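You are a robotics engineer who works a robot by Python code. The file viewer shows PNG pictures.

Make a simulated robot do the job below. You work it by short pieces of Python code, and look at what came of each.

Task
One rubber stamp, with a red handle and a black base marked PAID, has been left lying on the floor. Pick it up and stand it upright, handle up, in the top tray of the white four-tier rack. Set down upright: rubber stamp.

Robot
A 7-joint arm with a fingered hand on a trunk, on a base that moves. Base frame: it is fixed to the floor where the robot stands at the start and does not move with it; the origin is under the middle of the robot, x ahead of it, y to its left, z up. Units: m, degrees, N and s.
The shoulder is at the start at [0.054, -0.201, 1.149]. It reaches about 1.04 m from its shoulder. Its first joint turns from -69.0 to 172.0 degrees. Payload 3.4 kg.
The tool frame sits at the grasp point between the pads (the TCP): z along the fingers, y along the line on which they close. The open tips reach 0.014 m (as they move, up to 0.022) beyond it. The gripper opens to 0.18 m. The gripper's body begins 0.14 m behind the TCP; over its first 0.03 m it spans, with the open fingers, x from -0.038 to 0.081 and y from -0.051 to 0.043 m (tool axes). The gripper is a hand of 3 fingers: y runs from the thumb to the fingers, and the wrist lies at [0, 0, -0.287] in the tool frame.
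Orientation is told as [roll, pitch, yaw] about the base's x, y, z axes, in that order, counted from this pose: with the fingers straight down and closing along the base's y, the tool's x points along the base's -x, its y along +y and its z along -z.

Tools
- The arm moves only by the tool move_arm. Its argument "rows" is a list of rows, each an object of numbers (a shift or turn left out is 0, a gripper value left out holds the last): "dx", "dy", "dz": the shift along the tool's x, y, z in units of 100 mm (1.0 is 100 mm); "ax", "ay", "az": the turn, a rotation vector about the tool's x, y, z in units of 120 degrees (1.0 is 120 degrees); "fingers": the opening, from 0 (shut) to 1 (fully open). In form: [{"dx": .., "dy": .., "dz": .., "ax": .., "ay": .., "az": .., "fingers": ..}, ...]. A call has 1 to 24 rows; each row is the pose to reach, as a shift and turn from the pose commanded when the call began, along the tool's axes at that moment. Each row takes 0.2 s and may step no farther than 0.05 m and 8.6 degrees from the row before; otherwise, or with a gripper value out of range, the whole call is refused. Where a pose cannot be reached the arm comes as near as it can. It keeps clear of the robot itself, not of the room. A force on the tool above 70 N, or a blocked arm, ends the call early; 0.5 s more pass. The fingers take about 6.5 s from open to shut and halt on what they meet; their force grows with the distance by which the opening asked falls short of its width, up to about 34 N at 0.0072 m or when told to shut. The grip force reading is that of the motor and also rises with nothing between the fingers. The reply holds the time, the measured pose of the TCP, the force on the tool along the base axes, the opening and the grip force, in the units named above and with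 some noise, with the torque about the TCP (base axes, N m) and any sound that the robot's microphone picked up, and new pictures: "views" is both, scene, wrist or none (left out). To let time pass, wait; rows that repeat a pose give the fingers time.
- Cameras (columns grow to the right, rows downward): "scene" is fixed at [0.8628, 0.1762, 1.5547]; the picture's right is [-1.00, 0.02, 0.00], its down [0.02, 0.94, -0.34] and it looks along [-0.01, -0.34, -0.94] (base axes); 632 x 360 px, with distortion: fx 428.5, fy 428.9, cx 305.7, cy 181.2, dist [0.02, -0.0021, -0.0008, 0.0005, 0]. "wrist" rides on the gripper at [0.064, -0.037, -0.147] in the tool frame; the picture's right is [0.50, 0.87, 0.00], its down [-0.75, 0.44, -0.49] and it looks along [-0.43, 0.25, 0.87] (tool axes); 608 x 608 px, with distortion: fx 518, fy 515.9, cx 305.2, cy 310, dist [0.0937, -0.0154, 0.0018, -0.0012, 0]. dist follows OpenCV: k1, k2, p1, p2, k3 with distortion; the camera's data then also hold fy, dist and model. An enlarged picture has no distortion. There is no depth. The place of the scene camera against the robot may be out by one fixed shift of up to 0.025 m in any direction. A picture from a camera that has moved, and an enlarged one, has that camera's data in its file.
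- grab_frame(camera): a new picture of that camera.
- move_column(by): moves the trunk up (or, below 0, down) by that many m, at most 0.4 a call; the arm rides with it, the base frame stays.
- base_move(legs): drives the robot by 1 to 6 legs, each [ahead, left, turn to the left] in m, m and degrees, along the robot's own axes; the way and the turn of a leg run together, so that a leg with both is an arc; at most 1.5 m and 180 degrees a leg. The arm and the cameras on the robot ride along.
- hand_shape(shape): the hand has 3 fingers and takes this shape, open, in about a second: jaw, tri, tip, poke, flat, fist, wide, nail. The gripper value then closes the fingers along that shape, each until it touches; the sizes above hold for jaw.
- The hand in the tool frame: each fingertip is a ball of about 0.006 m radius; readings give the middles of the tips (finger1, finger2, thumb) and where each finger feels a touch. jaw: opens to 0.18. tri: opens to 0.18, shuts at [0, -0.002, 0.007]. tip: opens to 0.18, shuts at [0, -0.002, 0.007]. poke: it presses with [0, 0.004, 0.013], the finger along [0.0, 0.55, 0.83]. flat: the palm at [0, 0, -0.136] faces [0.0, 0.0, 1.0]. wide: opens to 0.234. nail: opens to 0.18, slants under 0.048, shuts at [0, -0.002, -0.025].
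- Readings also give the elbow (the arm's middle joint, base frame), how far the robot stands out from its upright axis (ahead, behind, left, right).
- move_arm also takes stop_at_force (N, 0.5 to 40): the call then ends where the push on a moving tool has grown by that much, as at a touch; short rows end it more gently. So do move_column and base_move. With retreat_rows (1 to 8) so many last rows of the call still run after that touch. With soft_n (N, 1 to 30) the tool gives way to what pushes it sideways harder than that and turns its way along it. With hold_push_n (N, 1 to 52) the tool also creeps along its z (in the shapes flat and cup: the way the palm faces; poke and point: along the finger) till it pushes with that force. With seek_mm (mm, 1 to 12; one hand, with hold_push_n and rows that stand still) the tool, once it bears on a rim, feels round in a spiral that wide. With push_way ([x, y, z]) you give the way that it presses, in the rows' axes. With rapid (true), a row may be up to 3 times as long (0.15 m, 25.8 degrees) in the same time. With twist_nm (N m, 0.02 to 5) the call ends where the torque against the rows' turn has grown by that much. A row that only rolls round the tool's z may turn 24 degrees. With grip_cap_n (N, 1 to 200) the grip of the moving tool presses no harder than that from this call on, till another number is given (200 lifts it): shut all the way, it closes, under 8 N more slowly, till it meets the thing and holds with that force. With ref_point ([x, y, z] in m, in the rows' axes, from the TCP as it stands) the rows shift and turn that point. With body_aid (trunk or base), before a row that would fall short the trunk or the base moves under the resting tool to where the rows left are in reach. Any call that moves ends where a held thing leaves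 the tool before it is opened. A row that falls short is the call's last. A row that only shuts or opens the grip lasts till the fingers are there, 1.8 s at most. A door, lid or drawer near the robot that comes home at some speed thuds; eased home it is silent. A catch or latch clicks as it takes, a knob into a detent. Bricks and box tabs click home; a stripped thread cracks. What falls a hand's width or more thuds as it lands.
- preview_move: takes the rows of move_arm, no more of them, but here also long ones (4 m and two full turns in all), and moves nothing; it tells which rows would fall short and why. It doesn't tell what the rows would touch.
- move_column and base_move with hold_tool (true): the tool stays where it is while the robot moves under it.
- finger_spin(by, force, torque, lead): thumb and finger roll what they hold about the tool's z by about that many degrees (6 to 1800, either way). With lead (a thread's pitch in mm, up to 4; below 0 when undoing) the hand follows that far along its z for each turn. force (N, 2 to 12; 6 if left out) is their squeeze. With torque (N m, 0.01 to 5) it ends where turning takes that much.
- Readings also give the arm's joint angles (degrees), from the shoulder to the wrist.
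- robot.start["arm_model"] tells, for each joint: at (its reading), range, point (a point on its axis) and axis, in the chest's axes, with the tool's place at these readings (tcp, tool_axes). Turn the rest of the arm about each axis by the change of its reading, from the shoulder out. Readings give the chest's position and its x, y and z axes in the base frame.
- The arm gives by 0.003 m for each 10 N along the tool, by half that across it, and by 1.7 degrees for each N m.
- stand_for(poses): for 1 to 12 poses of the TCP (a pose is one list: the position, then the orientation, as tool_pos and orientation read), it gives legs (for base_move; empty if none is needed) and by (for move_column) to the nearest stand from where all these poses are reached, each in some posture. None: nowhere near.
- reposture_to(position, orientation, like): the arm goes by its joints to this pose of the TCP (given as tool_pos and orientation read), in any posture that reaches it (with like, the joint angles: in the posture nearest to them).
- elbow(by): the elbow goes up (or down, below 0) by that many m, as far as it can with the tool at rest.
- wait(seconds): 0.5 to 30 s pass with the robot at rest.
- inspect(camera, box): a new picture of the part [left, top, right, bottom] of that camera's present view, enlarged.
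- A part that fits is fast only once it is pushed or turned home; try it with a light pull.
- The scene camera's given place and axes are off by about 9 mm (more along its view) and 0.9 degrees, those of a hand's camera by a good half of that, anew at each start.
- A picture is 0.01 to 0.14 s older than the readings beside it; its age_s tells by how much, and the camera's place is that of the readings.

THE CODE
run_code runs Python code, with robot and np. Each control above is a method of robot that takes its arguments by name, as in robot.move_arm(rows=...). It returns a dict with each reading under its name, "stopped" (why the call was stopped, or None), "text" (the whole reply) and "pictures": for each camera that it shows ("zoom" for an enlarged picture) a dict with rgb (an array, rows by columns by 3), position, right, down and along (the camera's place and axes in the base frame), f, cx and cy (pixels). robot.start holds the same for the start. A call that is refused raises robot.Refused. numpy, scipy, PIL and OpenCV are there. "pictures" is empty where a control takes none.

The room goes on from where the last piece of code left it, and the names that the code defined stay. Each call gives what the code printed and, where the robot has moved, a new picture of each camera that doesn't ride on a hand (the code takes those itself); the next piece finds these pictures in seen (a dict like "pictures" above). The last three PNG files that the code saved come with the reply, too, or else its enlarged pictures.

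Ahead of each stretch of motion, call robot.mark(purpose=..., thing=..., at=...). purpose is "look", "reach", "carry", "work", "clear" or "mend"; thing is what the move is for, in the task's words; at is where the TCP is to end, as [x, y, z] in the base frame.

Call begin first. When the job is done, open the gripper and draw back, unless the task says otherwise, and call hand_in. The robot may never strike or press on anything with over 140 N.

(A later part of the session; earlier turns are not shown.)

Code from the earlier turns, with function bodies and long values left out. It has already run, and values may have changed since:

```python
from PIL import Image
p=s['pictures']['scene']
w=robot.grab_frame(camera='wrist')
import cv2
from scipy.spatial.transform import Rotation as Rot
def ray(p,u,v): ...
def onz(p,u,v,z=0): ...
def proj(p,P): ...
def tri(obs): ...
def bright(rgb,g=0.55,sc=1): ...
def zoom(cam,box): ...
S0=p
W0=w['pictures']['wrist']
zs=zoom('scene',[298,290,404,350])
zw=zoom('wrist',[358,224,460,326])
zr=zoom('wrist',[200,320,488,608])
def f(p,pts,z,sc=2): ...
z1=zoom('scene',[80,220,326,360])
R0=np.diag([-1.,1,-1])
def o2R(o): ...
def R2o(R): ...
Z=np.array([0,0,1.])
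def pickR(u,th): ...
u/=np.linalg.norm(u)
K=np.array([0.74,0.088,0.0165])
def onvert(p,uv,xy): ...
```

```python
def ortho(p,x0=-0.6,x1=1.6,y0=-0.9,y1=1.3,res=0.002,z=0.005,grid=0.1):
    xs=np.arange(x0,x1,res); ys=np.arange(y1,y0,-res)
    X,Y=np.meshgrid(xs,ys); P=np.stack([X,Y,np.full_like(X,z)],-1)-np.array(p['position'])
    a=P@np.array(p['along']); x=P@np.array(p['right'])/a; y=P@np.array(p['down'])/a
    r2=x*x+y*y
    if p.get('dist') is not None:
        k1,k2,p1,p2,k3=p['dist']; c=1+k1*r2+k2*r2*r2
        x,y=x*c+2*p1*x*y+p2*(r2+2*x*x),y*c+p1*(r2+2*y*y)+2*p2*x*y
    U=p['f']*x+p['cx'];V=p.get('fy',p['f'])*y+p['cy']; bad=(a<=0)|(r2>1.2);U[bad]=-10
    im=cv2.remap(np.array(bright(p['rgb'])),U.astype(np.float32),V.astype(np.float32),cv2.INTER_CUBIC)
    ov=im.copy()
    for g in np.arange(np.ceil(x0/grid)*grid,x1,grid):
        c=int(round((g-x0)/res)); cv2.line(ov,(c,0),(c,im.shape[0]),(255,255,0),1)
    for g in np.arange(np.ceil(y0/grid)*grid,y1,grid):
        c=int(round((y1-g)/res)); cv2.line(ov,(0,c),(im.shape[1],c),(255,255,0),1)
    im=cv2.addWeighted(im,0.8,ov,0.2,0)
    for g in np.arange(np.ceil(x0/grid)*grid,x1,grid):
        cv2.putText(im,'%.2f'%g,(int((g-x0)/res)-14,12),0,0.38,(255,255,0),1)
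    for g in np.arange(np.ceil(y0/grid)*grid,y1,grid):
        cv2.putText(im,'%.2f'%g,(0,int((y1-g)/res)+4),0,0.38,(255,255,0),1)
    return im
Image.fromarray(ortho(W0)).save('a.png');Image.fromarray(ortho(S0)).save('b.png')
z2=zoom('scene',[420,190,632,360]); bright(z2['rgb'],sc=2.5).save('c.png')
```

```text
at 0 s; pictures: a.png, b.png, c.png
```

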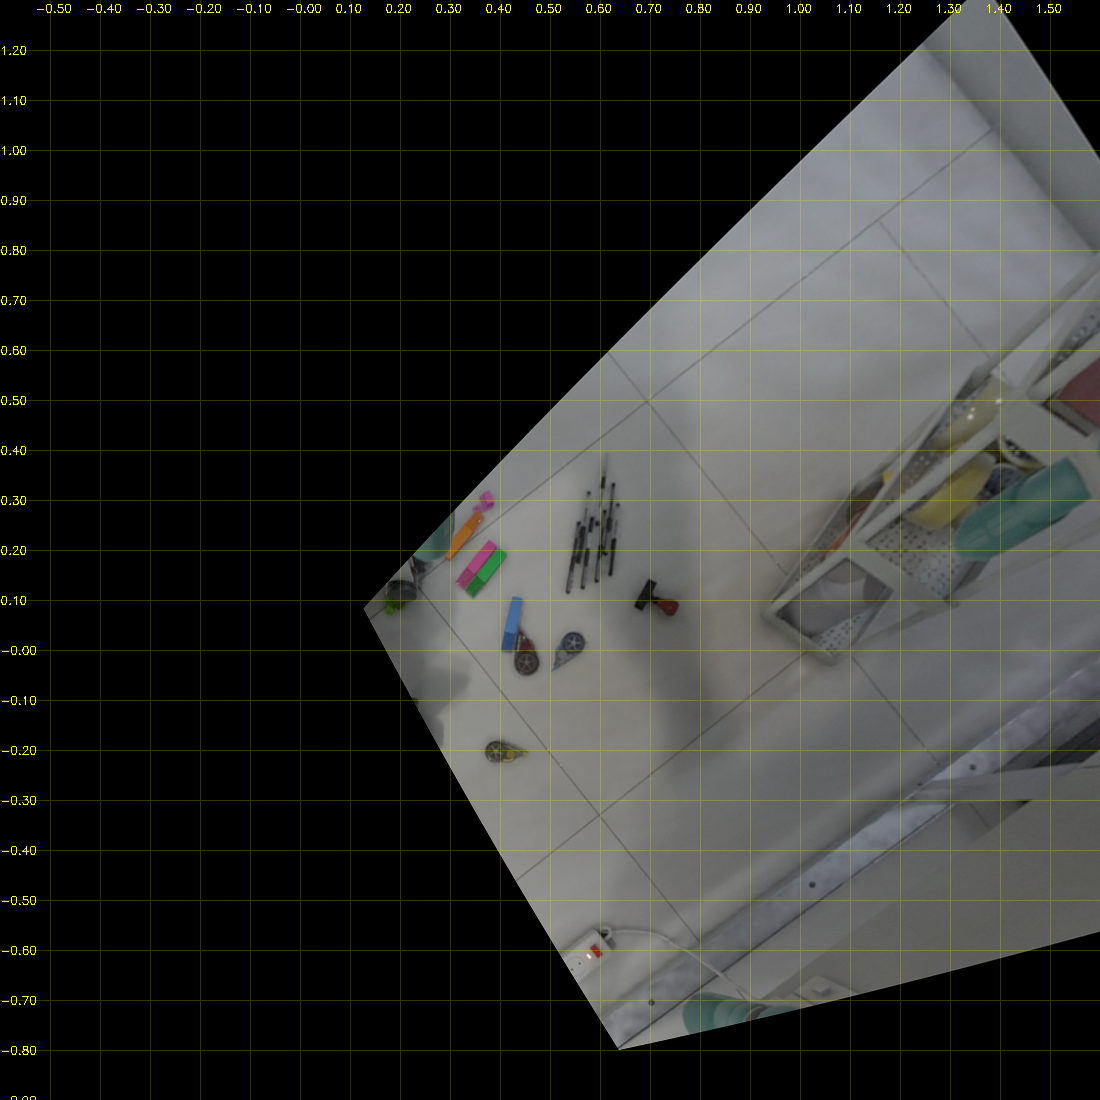

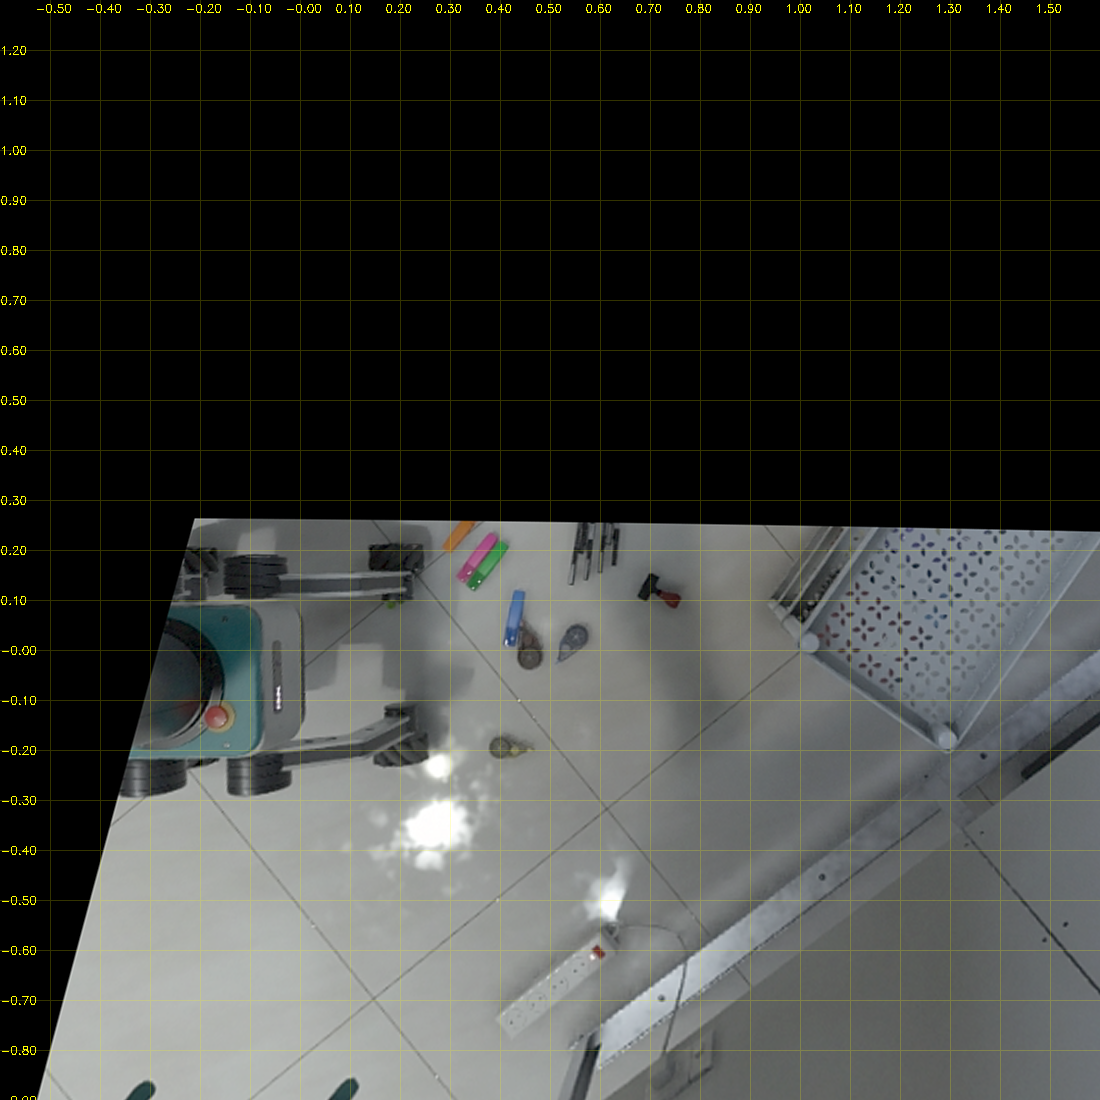

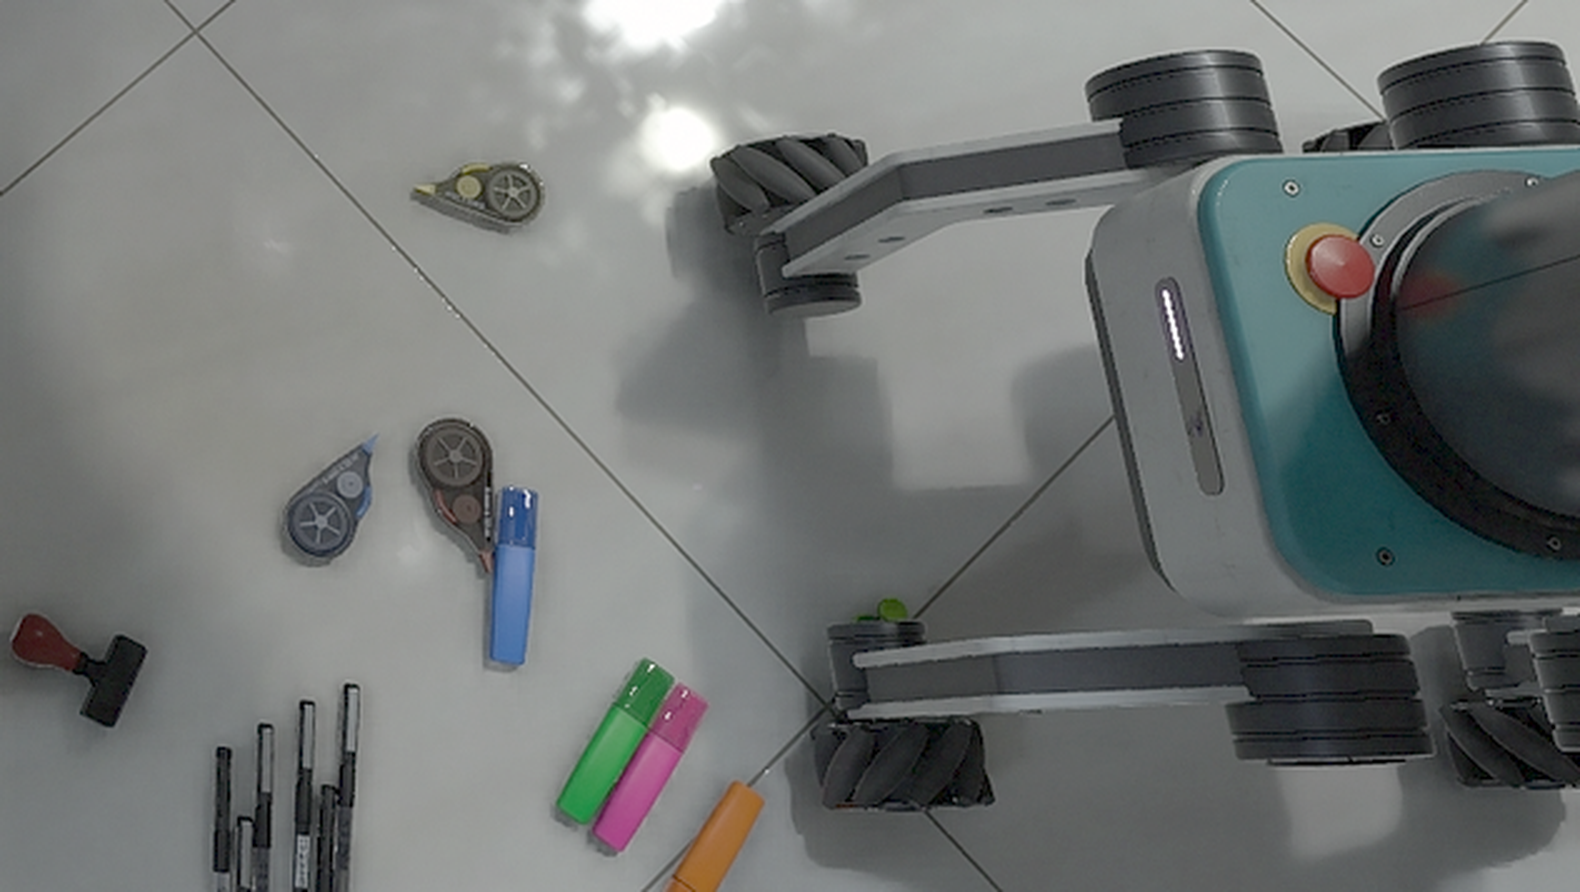

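```python
last=robot.start
def cur():
    return np.array(last['tool_pos'],float),o2R(last['orientation'])
def mkrows(poses,fing=None,base=None):
    P0,Rc=base if base is not None else cur()
    rows=[]
    for i,(P,R) in enumerate(poses):
        d=Rc.T@(np.array(P)-P0)*10; a=Rot.from_matrix(Rc.T@R).as_rotvec(degrees=True)/120
        r=dict(dx=float(d[0]),dy=float(d[1]),dz=float(d[2]),ax=float(a[0]),ay=float(a[1]),az=float(a[2]))
        if fing is not None: r['fingers']=float(fing[i] if np.ndim(fing) else fing)
        rows.append(r)
    return rows
def ease(n,ramp=0.25):
    t=np.linspace(0,1,2001); v=np.clip(np.minimum(t,1-t)/ramp,0,1)*0.85+0.15; s=np.cumsum(v); s=(s-s[0])/(s[-1]-s[0])
    return np.interp(np.arange(1,n+1)/n,t,s)
def line(P1,R1,n=None,step=0.042,astep=7.5,start=None):
    P0,Rc=start if start is not None else cur(); rv=Rot.from_matrix(Rc.T@R1).as_rotvec()
    if n is None: n=int(np.clip(np.ceil(1.28*max(np.linalg.norm(P1-P0)/step,np.degrees(np.linalg.norm(rv))/astep)),2,24))
    return [(P0+(np.array(P1)-P0)*s,Rc@Rot.from_rotvec(rv*s).as_matrix()) for s in ease(n)]
def do(r):
    global last
    last=r; print(r['text']); return r
zc=zoom('wrist',[506,0,608,102]); bright(zc['rgb'],sc=1.5).save('a.png')
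zc2=zoom('scene',[455,285,561,345]); bright(zc2['rgb'],sc=2).save('b.png')
rows=mkrows(line(np.array([0.48,-0.08,0.96]),o2R([0,0,80])))
print(len(rows)); print(robot.preview_move(rows=rows))
```

```text
14
{'stopped': None, 'text': 'every row is in reach\nfingertips at the last pose, as now bent (base frame): [[0.417, -0.151, 0.955], [0.446, 0.012, 0.954], [0.574, -0.094, 0.955]]', 'every row is in reach': '', 'fingertips at the last pose, as now bent (base frame)': [[0.417, -0.151, 0.955], [0.446, 0.012, 0.954], [0.574, -0.094, 0.955]], 'pictures': {}}
at 0 s; pictures: scene, a.png, b.png
```

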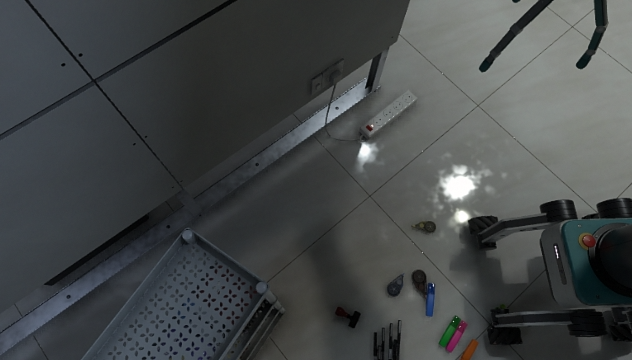

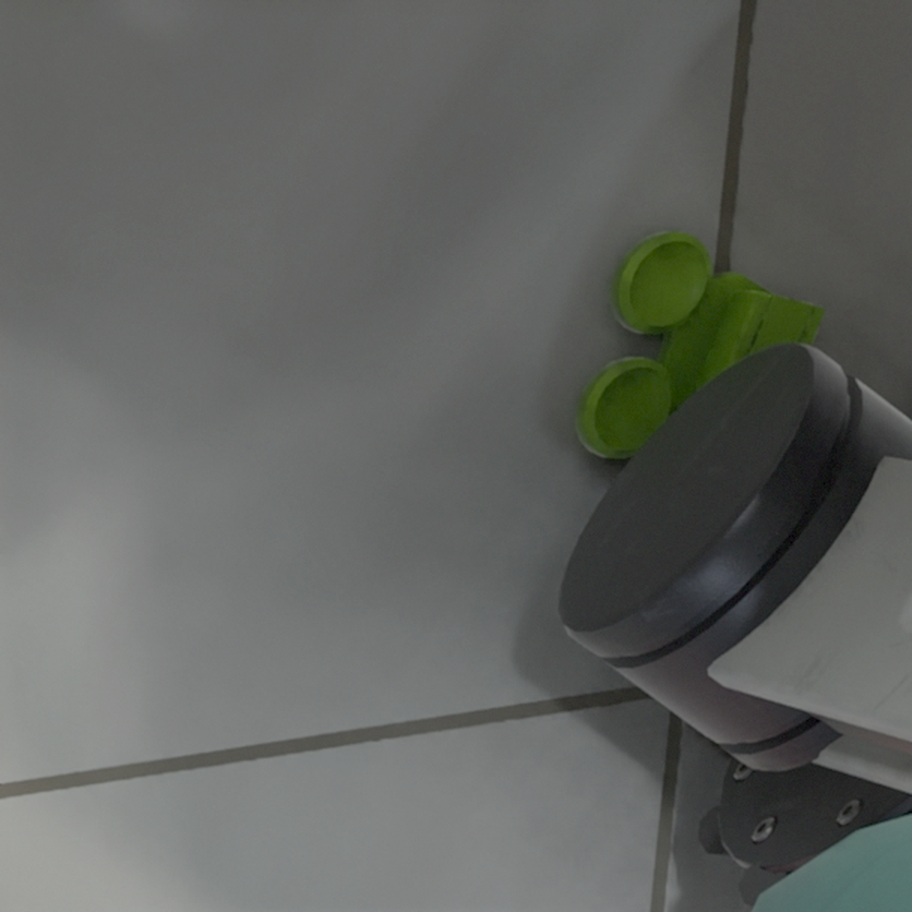

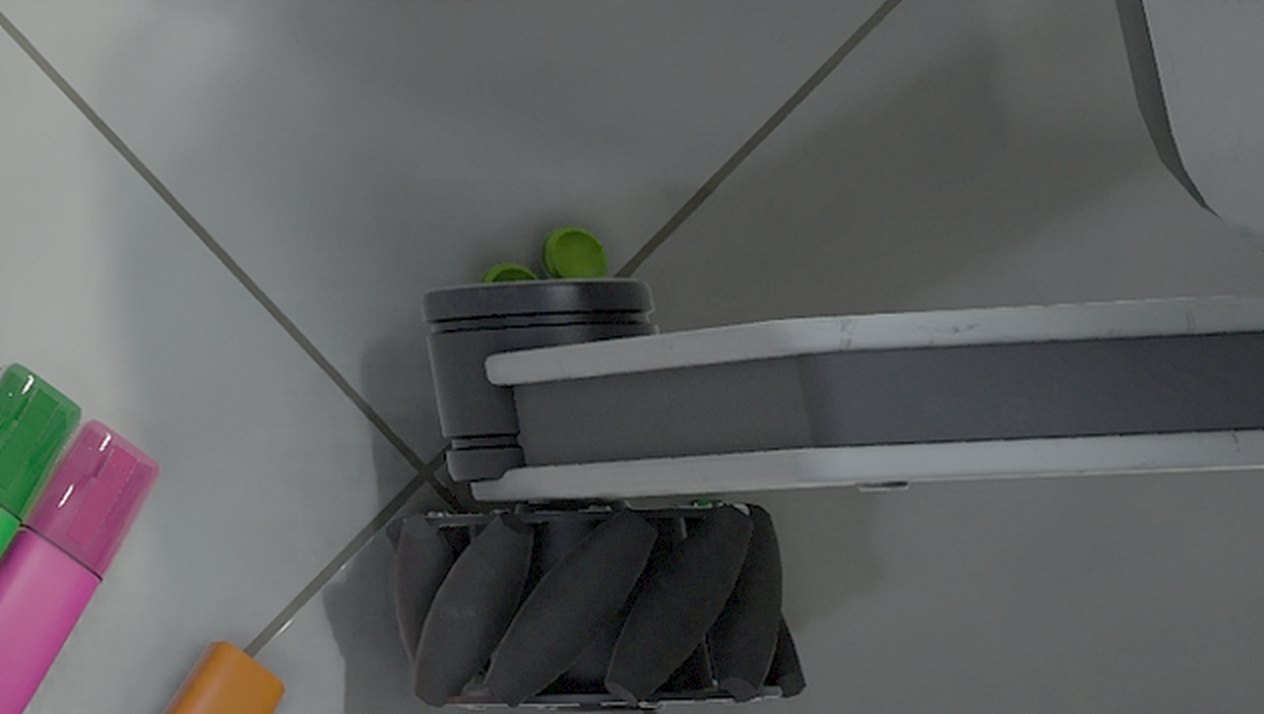

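```python
robot.mark(purpose='look',thing='floor on the way to the rubber stamp',at=[0.48,-0.08,0.96])
r=do(robot.move_arm(rows=rows,views='both'))
W1=r['pictures']['wrist']; S1=r['pictures']['scene']; r1=r
bright(W1['rgb'],sc=2).save('a.png'); Image.fromarray(ortho(W1,x0=-0.8,x1=1.4,y0=-0.6,y1=1.6)).save('b.png')
```

```text
clock: 4.2
tool_pos: [0.4781, -0.0776, 0.9606]
orientation: [-0.1, 0.1, 79.7]
wrist_force: [0.7, -0.6, -0.7]
moment: [0.02, 0.03, -0.01]
grip_width: 0.1797
grasp_force: 0.1
shape: jaw
fingertips: [[0.0836, 0.0482, 0.0075], [-0.083, 0.0475, 0.0066], [0.0005, -0.0958, 0.0066]]
joint angles: [101.9, 37.3, -81.2, 104.9, -83.2, 100.6, 78.8]
elbow: [0.3788, -0.4094, 1.1831]
joints allow a turn about the tool's z of: [90.0, -250.0]
trunk travel left (down, up): [-0.257, 0.285]
robot x, y, heading: [-0.0019, -0.0034, 0.3]
stands out: [0.589, 0.288, 0.257, 0.486]
chest position: [0.0394, -0.0042, 1.1506]
chest axes: [[0.9928, 0.0005, -0.12], [0.0, 1.0, 0.0036], [0.12, -0.0036, 0.9928]]
at 4 s; pictures: scene, a.png, b.png
```

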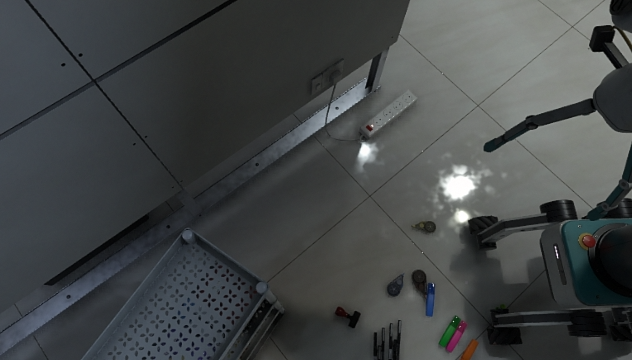

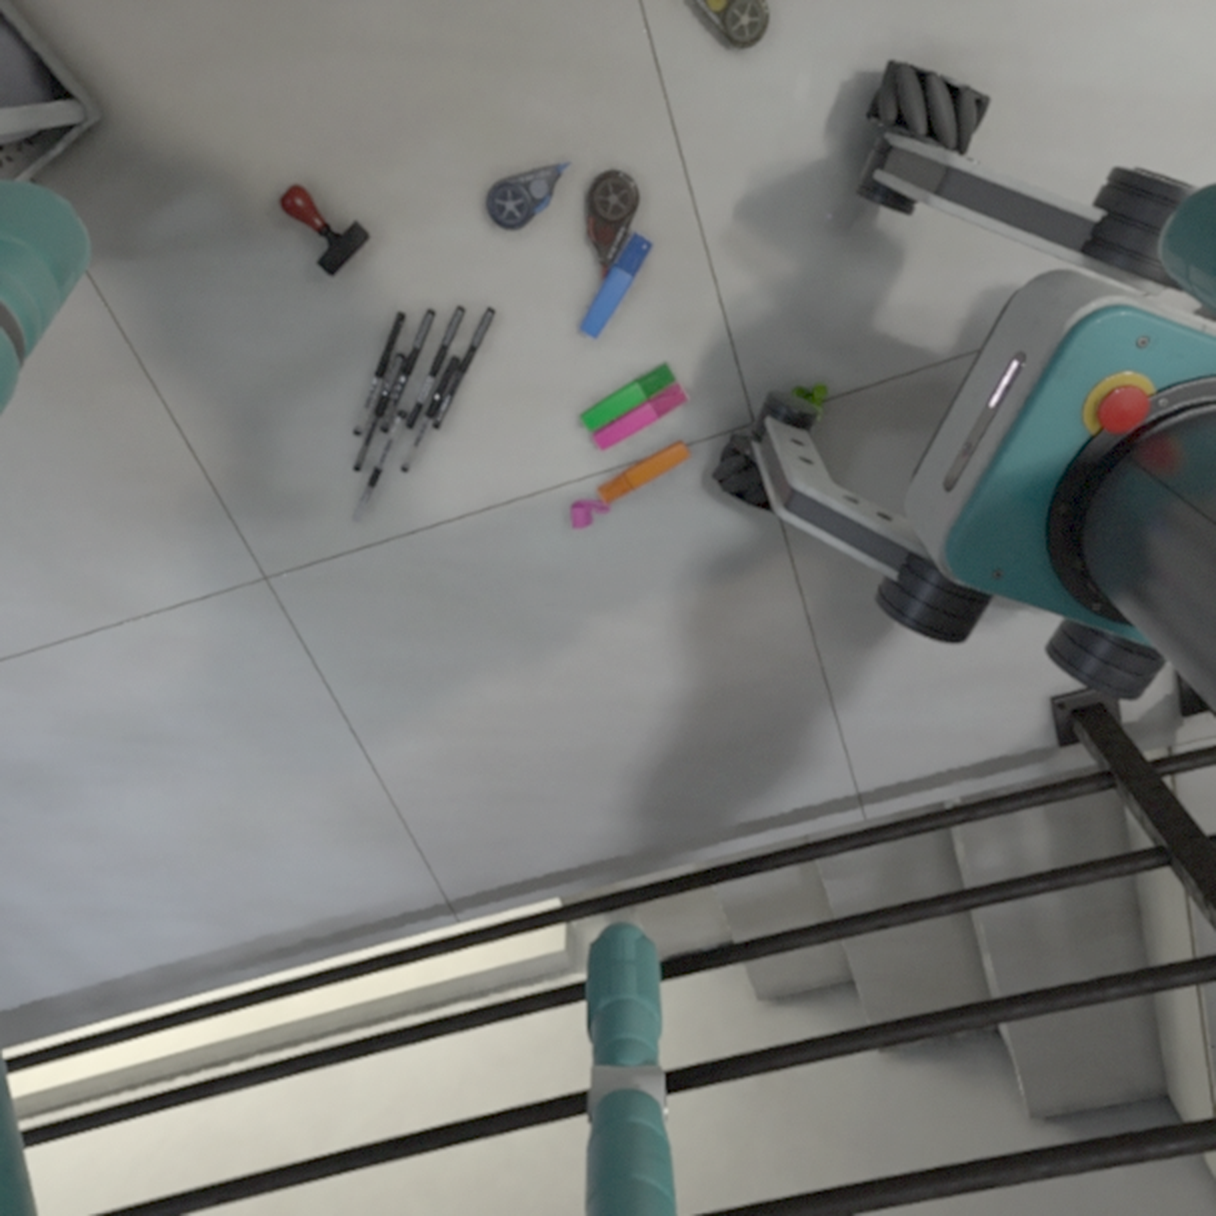

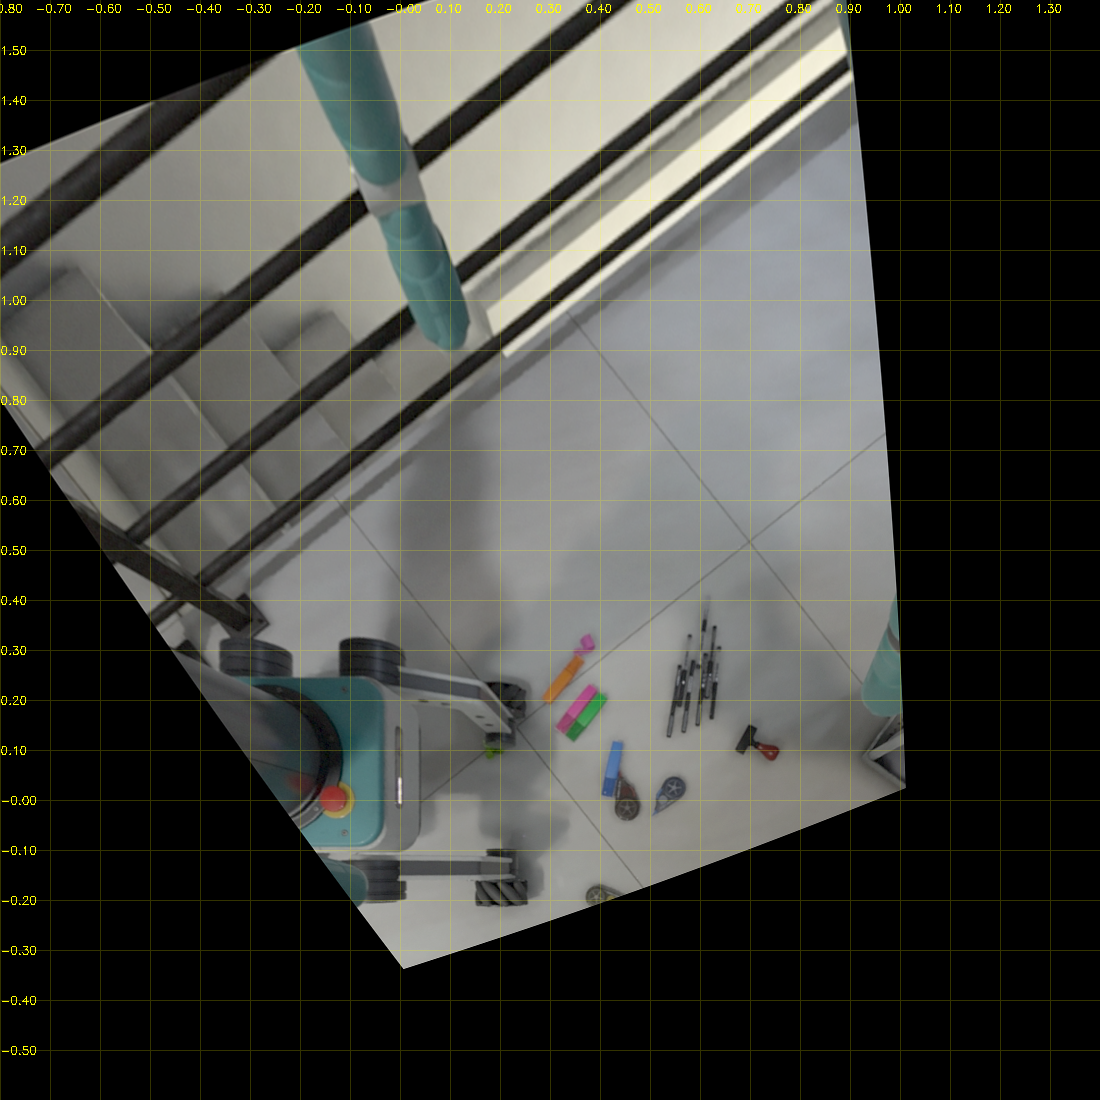

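```python
W1z=[zoom('wrist',[x,y,x+200,y+200]) for x,y in [(0,20),(150,0),(300,0),(408,0),(100,130),(260,130),(408,230),(0,330),(200,300)]]
S1z=[zoom('scene',[x,y,x+210,y+120]) for x,y in [(310,240),(330,170),(300,70)]]
def mosaic(ps,**k):
    out=None
    for p in ps:
        im=ortho(p,**k); q=dict(p); q['rgb']=np.full_like(p['rgb'],255); m=ortho(q,**k)[...,2]>200
        m=cv2.erode(cv2.morphologyEx(m.astype(np.uint8),cv2.MORPH_CLOSE,np.ones((5,5),np.uint8)),np.ones((5,5),np.uint8))>0
        if out is None: out=im
        else: out[m]=im[m]
    return out
Image.fromarray(mosaic(W1z,x0=0.05,x1=1.05,y0=-0.35,y1=0.6,res=0.00075,z=0.008,grid=0.05)).save('a.png')
Image.fromarray(mosaic(S1z,x0=0.05,x1=1.05,y0=-0.65,y1=0.3,res=0.00075,z=0.008,grid=0.05)).save('b.png')
im=Image.new('RGB',(1824,1216))
for i,j in enumerate([2,3,5,6,7,8]): im.paste(bright(W1z[j]['rgb']),(608*(i%3),608*(i//3)))
im.save('c.png')
```

```text
at 4 s; pictures: a.png, b.png, c.png
```

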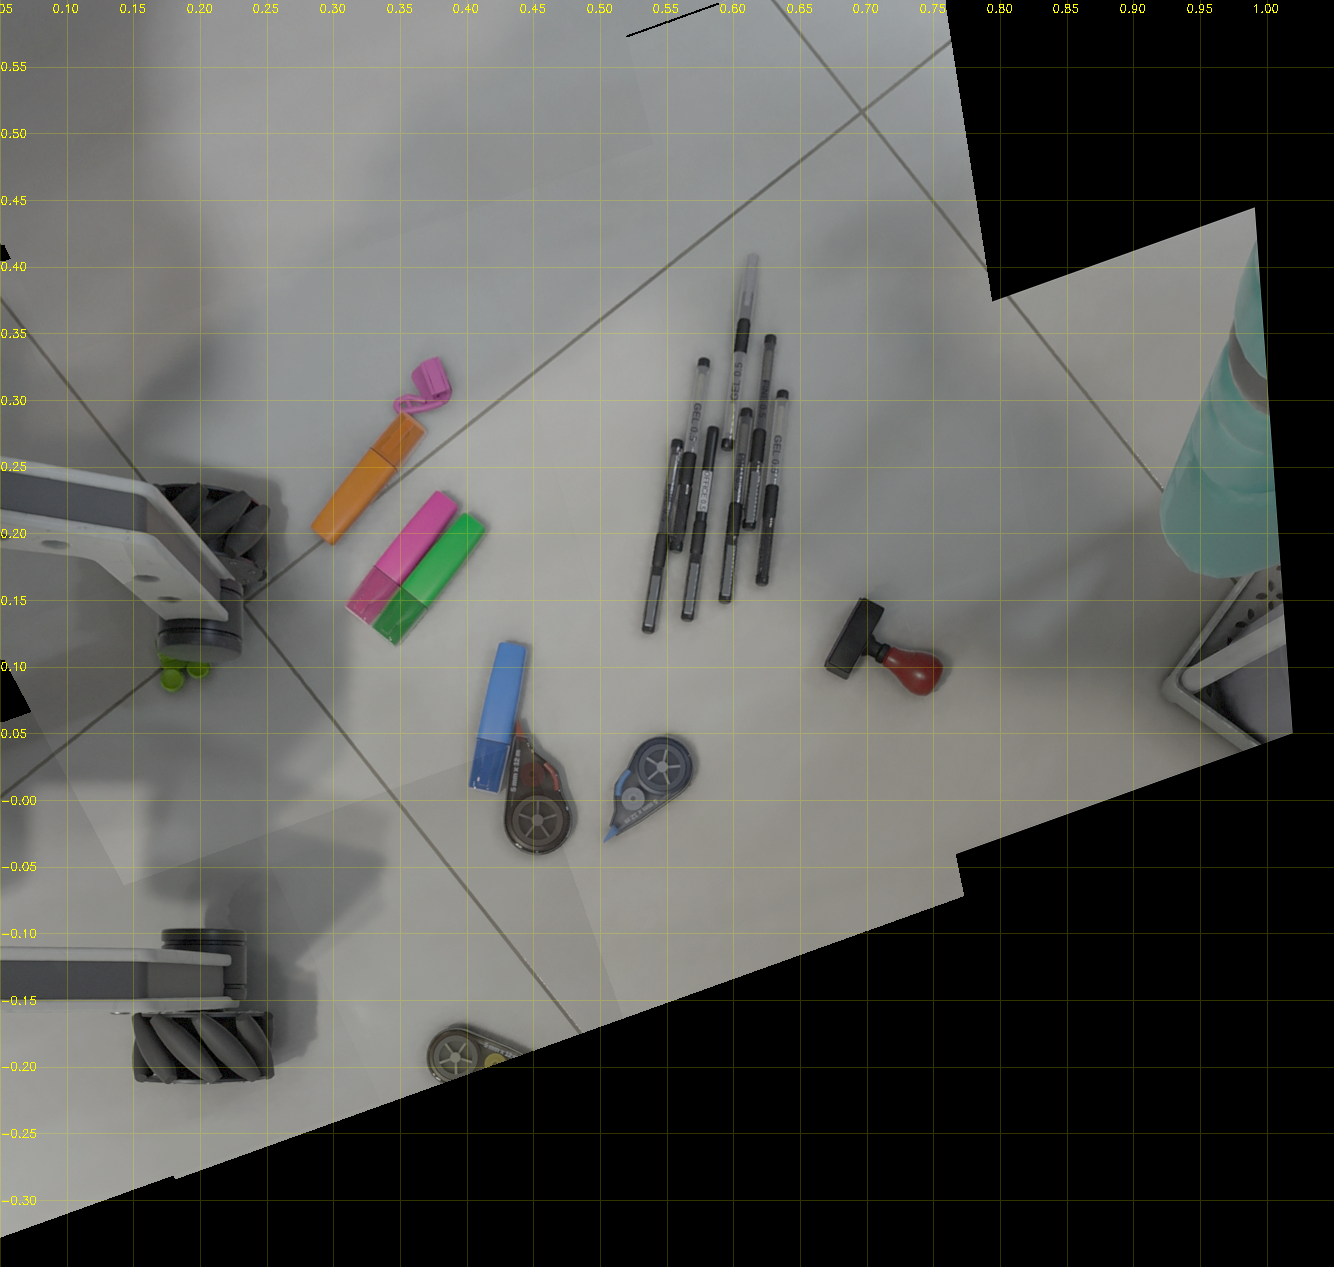

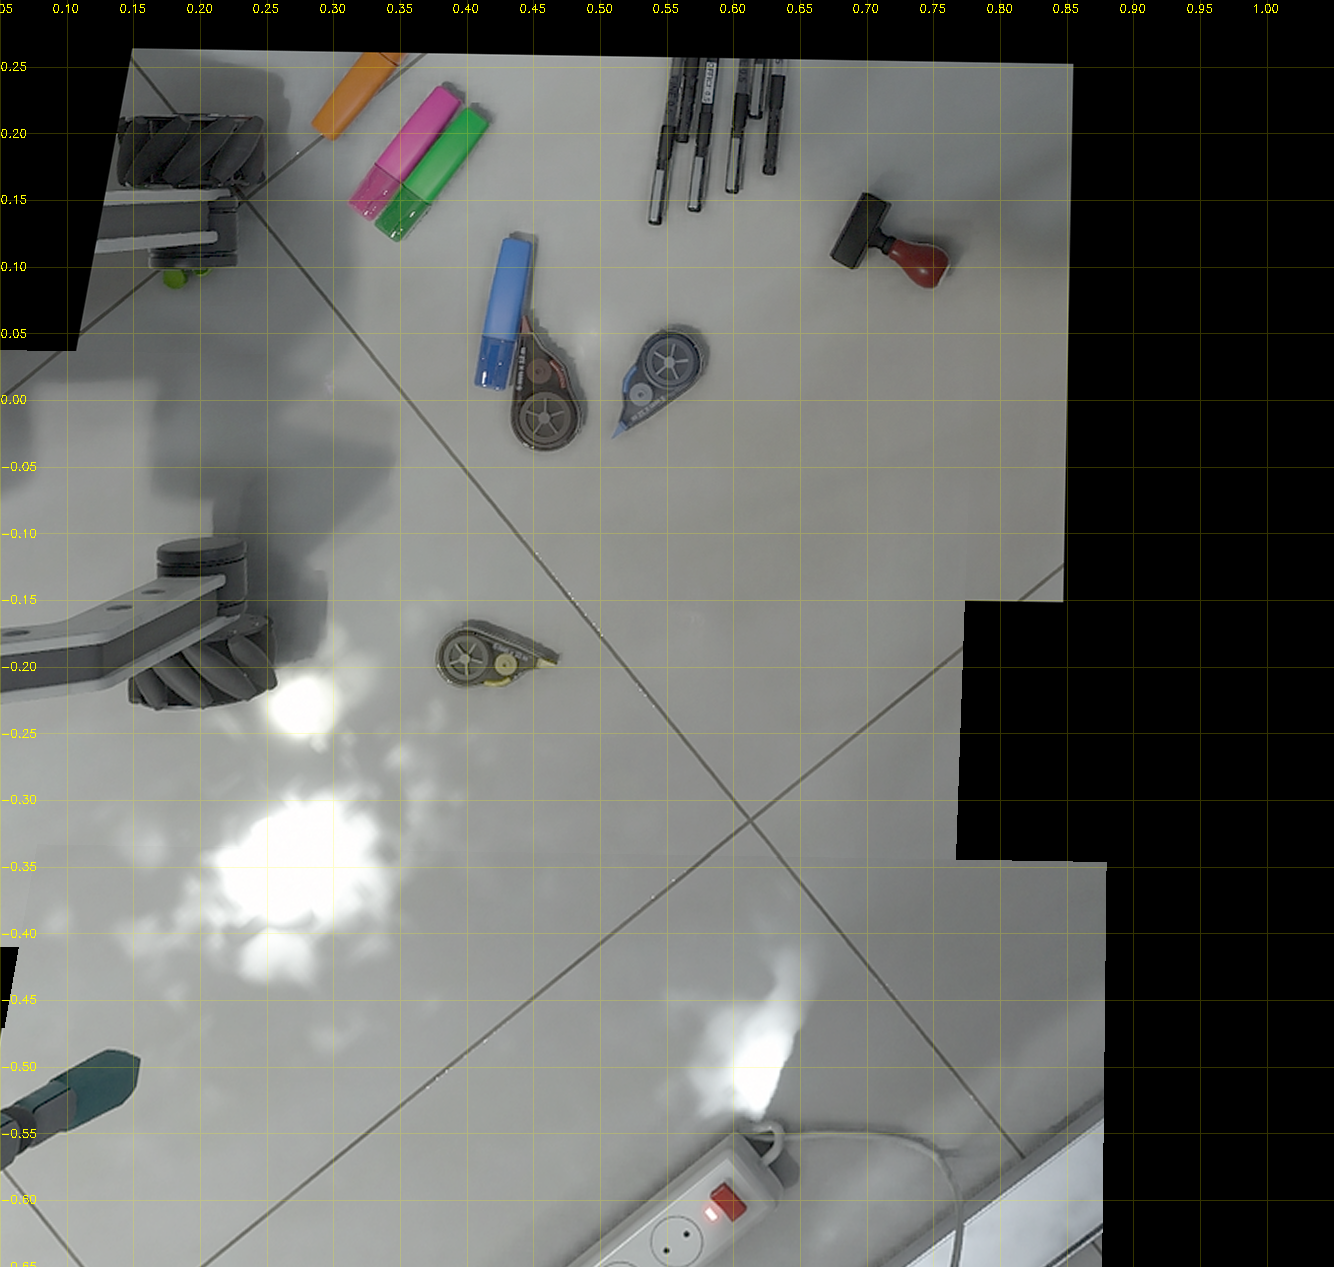

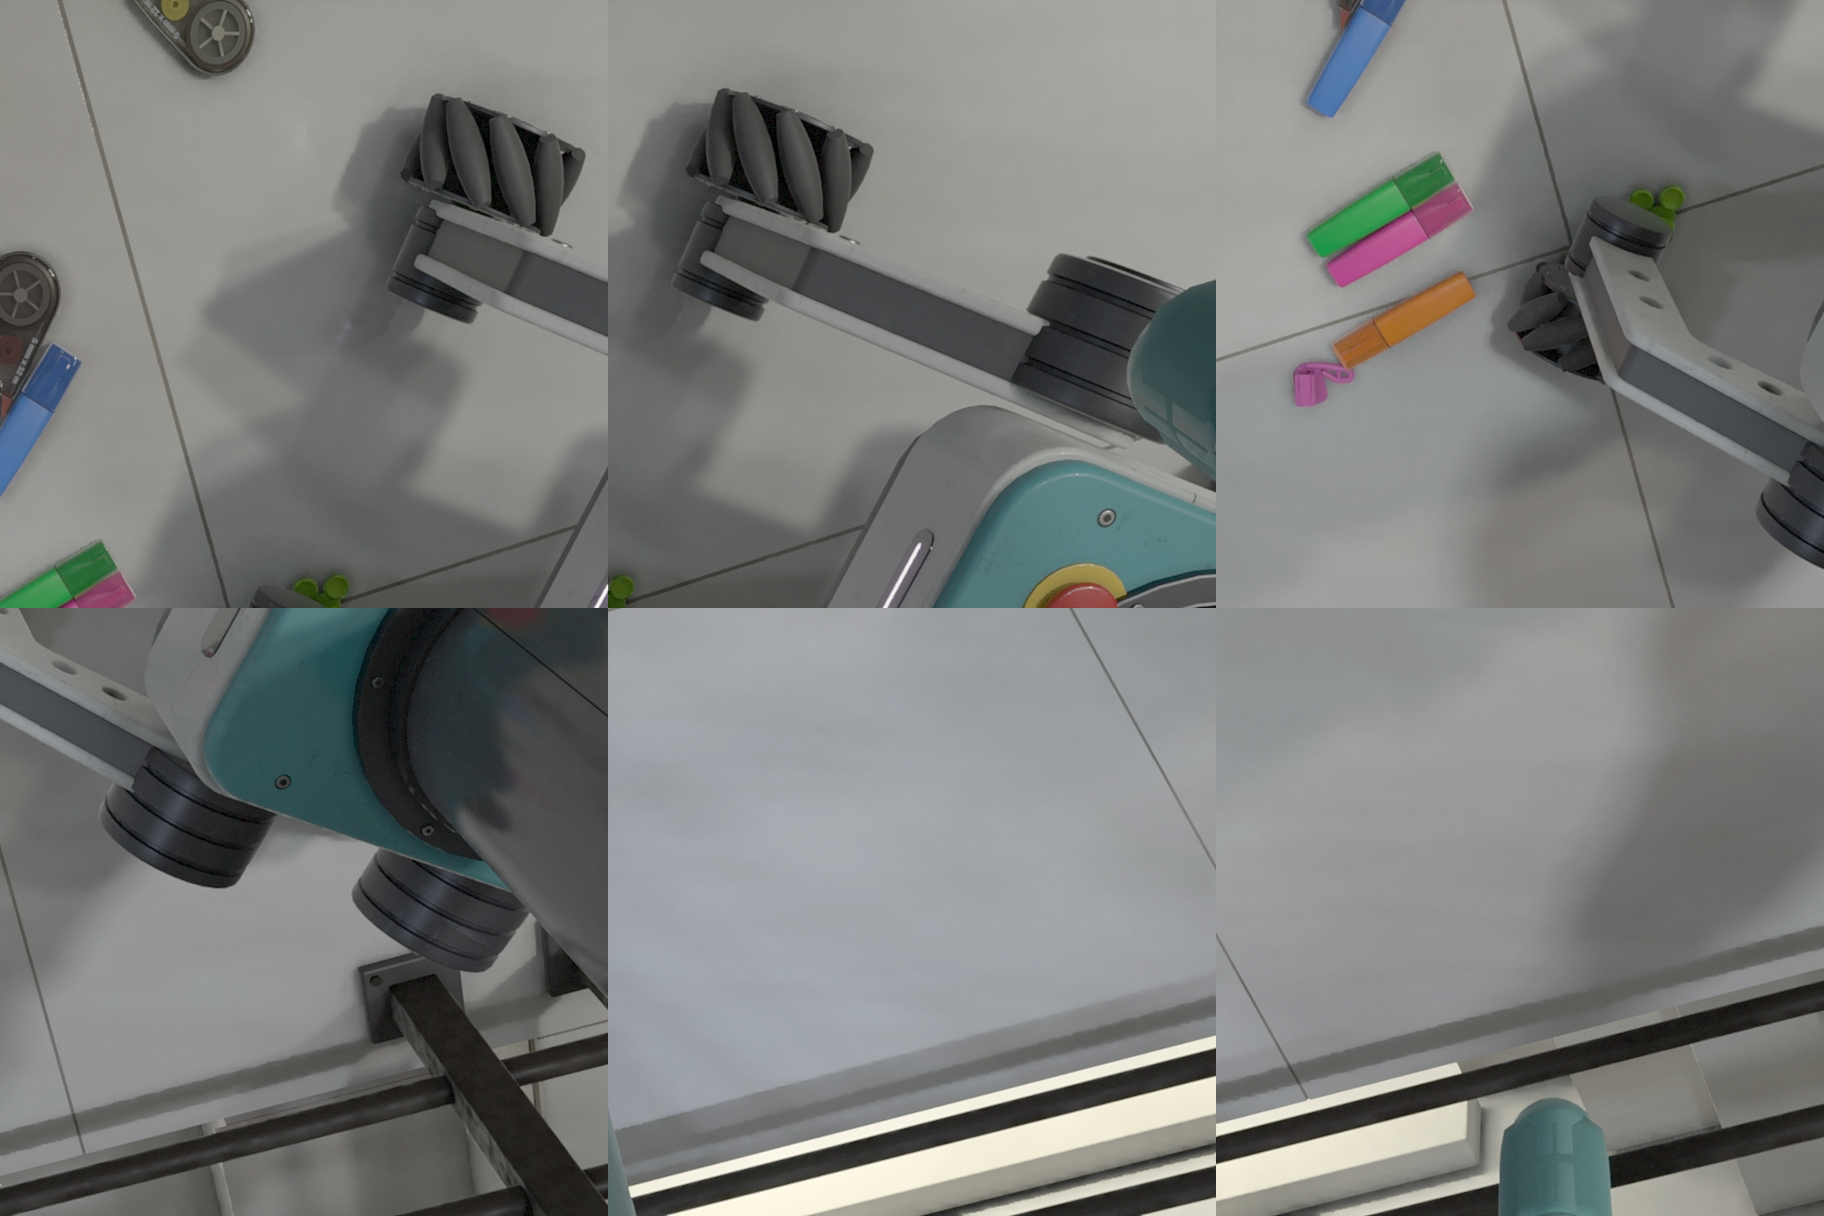

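```python
from scipy import ndimage as ndi
def px(l): return np.array([(0.05+a*0.00075,0.6-b*0.00075) for a,b in l])
small=dict(
 orange=px([(310,527),(332,545),(427,430),(403,410)]),
 pclip=px([(393,400),(400,415),(452,400),(440,357),(413,365)]),
 pg=px([(345,607),(395,644),(487,530),(440,490)]),
 blue=px([(468,788),(502,792),(527,644),(500,640)]),
 brown=px([(517,722),(503,820),(515,848),(540,855),(565,845),(574,815),(560,768)]),
 btape=px([(603,842),(615,780),(635,742),(668,734),(693,760),(685,792)]),
 pens=px([(642,632),(672,440),(698,358),(747,253),(759,253),(777,336),(789,392),(769,585),(693,620)]),
 stamp=px([(824,665),(862,597),(885,606),(940,660),(940,688),(920,697),(846,680)]),
 gclip=np.array([(0.167,0.083),(0.185,0.08),(0.208,0.094),(0.205,0.135),(0.165,0.135)]),
 ytape=np.array([(0.371,-0.2),(0.376,-0.175),(0.40,-0.167),(0.467,-0.195),(0.43,-0.215),(0.385,-0.216)]),
 strip=np.array([(0.39,-0.735),(0.60,-0.548),(0.63,-0.54),(0.76,-0.555),(0.78,-0.62),(0.43,-0.785)]))
av=np.array([np.cos(np.radians(37.5)),np.sin(np.radians(37.5))]); nv=np.array([-av[1],av[0]])
print('far rack corner',onz(zr,812/2,495/2,0.028))
print('post plate',[onz(W1z[6],a,b-608,0.005) for a,b in [(360,968),(372,1040),(420,953),(390,985),(435,975),(550,993)]])
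print('floor edge',[(onz(W1,a/2,b/2,0)[:2]@nv) for a,b in [(5,1048),(560,898),(950,803)]])
rk=np.array([(0.922,0.083),(1.07,-0.025),(1.30,0.29),(1.152,0.398)])
tall=dict(rack=rk,wall=np.array([(0.53,-0.775),(1.78,0.16),(1.9,0),(0.65,-0.93)]),
 rail=np.array([av*-1.5+nv*0.46,av*3+nv*0.46,av*3+nv*1.5,av*-1.5+nv*1.5]),plate=np.array([av*-0.25+nv*0.435,av*0.03+nv*0.435,av*0.03+nv*0.5,av*-0.25+nv*0.5]))
GX0,GY0,GR=-1.0,-1.4,0.002
def dmap(polys):
    m=np.ones((1500,1500),np.uint8)
    for P in polys: cv2.fillPoly(m,[np.round((P-[GX0,GY0])/GR).astype(np.int32)],0)
    return ((ndi.distance_transform_edt(m)-ndi.distance_transform_edt(1-m))*GR).astype(np.float32)
Ds=dmap(small.values());Dt=dmap(tall.values())
def rect(x0,x1,y0,y1,s=0.0125):
    return np.array([(a,b) for a in np.linspace(x0,x1,int(round((x1-x0)/s))+1) for b in np.linspace(y0,y1,int(round((y1-y0)/s))+1)])
w1=rect(0.212-0.04,0.212+0.04,0.159,0.21); m1=rect(0.212-0.015,0.212+0.015,0.10,0.155)
sg=[(1,1),(1,-1),(-1,1),(-1,-1)]
WP=np.vstack([w1*s_ for s_ in sg]);MP=np.vstack([m1*s_ for s_ in sg])
HP=np.array([(a,b) for a in np.linspace(-.265,.265,14) for b in(-.212,.212)]+[(a,b) for a in(-.265,.265) for b in np.linspace(-.212,.212,12)])
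def clr(D,pts,x,y,h):
    x=np.asarray(x)[...,None];y=np.asarray(y)[...,None];h=np.radians(np.asarray(h))[...,None]
    X=x+np.cos(h)*pts[:,0]-np.sin(h)*pts[:,1];Y=y+np.sin(h)*pts[:,0]+np.cos(h)*pts[:,1]
    return D[np.clip(np.round((Y-GY0)/GR).astype(int),0,1499),np.clip(np.round((X-GX0)/GR).astype(int),0,1499)].min(-1)
xs=np.arange(-0.3,1.15,0.01);ys=np.arange(-0.6,0.95,0.01);hs=np.arange(-180,180,2.5)
XX,YY=np.meshgrid(xs,ys,indexing='ij')
CW=np.stack([clr(Ds,WP,XX,YY,h) for h in hs],-1);CM=np.stack([clr(Ds,MP,XX,YY,h) for h in hs],-1);CT=np.stack([clr(Dt,HP,XX,YY,h) for h in hs],-1)
K=np.array([0.739,0.094,0.0165])
def reach(th):
    Wp=K-0.294*pickR(u,th)[:,2];H=np.radians(hs)[None,None]
    sx=XX[...,None]+0.054*np.cos(H)+0.198*np.sin(H);sy=YY[...,None]+0.054*np.sin(H)-0.198*np.cos(H)
    return np.sqrt((sx-Wp[0])**2+(sy-Wp[1])**2+(0.895-Wp[2])**2)
RE=reach(20)
i0=(30,60,72);print(xs[30],ys[60],hs[72],CW[i0],CM[i0],CT[i0])
near=(np.hypot(XX,YY)<0.07)[...,None]&(abs(hs)<10)[None,None]
for name,C in (('wheels',np.minimum(CW,CT-0.02)),('with motors',np.minimum(np.minimum(CW,np.where(near,1,CM+0.01)),CT-0.02))):
  for c in (0.01,0.015,0.02,0.025,0.03,0.035,0.04):
    ok=(C>=c)|(near&(C>=0.018)); lab,_=ndi.label(ok,np.ones((3,3,3))); m=lab==lab[i0]
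    j=np.unravel_index(np.argmin(np.where(m,RE,9)),m.shape)
    g=m&(RE<0.725); cost=np.hypot(XX,YY)[...,None]+abs(hs)[None,None]*0.004
    k=np.unravel_index(np.argmin(np.where(g,cost,9)),m.shape)
    print(name,c,m.sum(),'best reach',round(RE[j],3),round(xs[j[0]],2),round(ys[j[1]],2),hs[j[2]],'| nearest',g.sum(),round(xs[k[0]],2),round(ys[k[1]],2),hs[k[2]])
```

```text
far rack corner [1.1008 0.322  0.028 ]
post plate [array([-0.2625,  0.3533,  0.005 ]), array([-0.3113,  0.4142,  0.005 ]), array([-0.3015,  0.3235,  0.005 ]), array([-0.2953,  0.3597,  0.005 ]), array([-0.3253,  0.3382,  0.005 ]), array([-0.4266,  0.3212,  0.005 ])]
floor edge [np.float64(0.5964711406318299), np.float64(0.582018039537805), np.float64(0.5766450548887353)]
2.7755575615628914e-16 5.551115123125783e-16 0.0 0.024 -0.011661904 0.10601886
wheels 0.01 673761 best reach 0.602 0.62 0.05 75.0 | nearest 31873 0.35 0.08 15.0
wheels 0.015 458950 best reach 0.602 0.62 0.05 75.0 | nearest 12210 0.34 0.08 17.5
wheels 0.02 434931 best reach 0.602 0.62 0.06 72.5 | nearest 8809 0.34 0.06 20.0
wheels 0.025 407849 best reach 0.618 0.59 -0.2 125.0 | nearest 3672 0.23 0.09 67.5
wheels 0.03 390312 best reach 0.621 0.58 -0.21 122.5 | nearest 2432 0.23 0.12 67.5
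wheels 0.035 372853 best reach 0.635 0.56 -0.25 112.5 | nearest 1732 0.35 -0.2 65.0
wheels 0.04 357456 best reach 0.641 0.55 -0.26 110.0 | nearest 931 0.35 -0.21 65.0
with motors 0.01 454528 best reach 0.62 0.6 -0.22 120.0 | nearest 5946 0.23 0.09 62.5
with motors 0.015 431049 best reach 0.626 0.66 -0.24 110.0 | nearest 4290 0.23 0.11 62.5
with motors 0.02 408915 best reach 0.628 0.64 -0.24 107.5 | nearest 2663 0.23 0.09 65.0
with motors 0.025 391200 best reach 0.632 0.58 -0.25 112.5 | nearest 1713 0.23 0.12 65.0
with motors 0.03 376209 best reach 0.635 0.57 -0.25 110.0 | nearest 1206 0.23 0.15 65.0
with motors 0.035 360728 best reach 0.688 0.56 -0.26 177.5 | nearest 668 0.35 -0.21 65.0
with motors 0.04 348503 best reach 0.691 0.55 -0.25 177.5 | nearest 490 0.36 -0.22 65.0
at 4 s; pictures: none, as the robot has not moved
```

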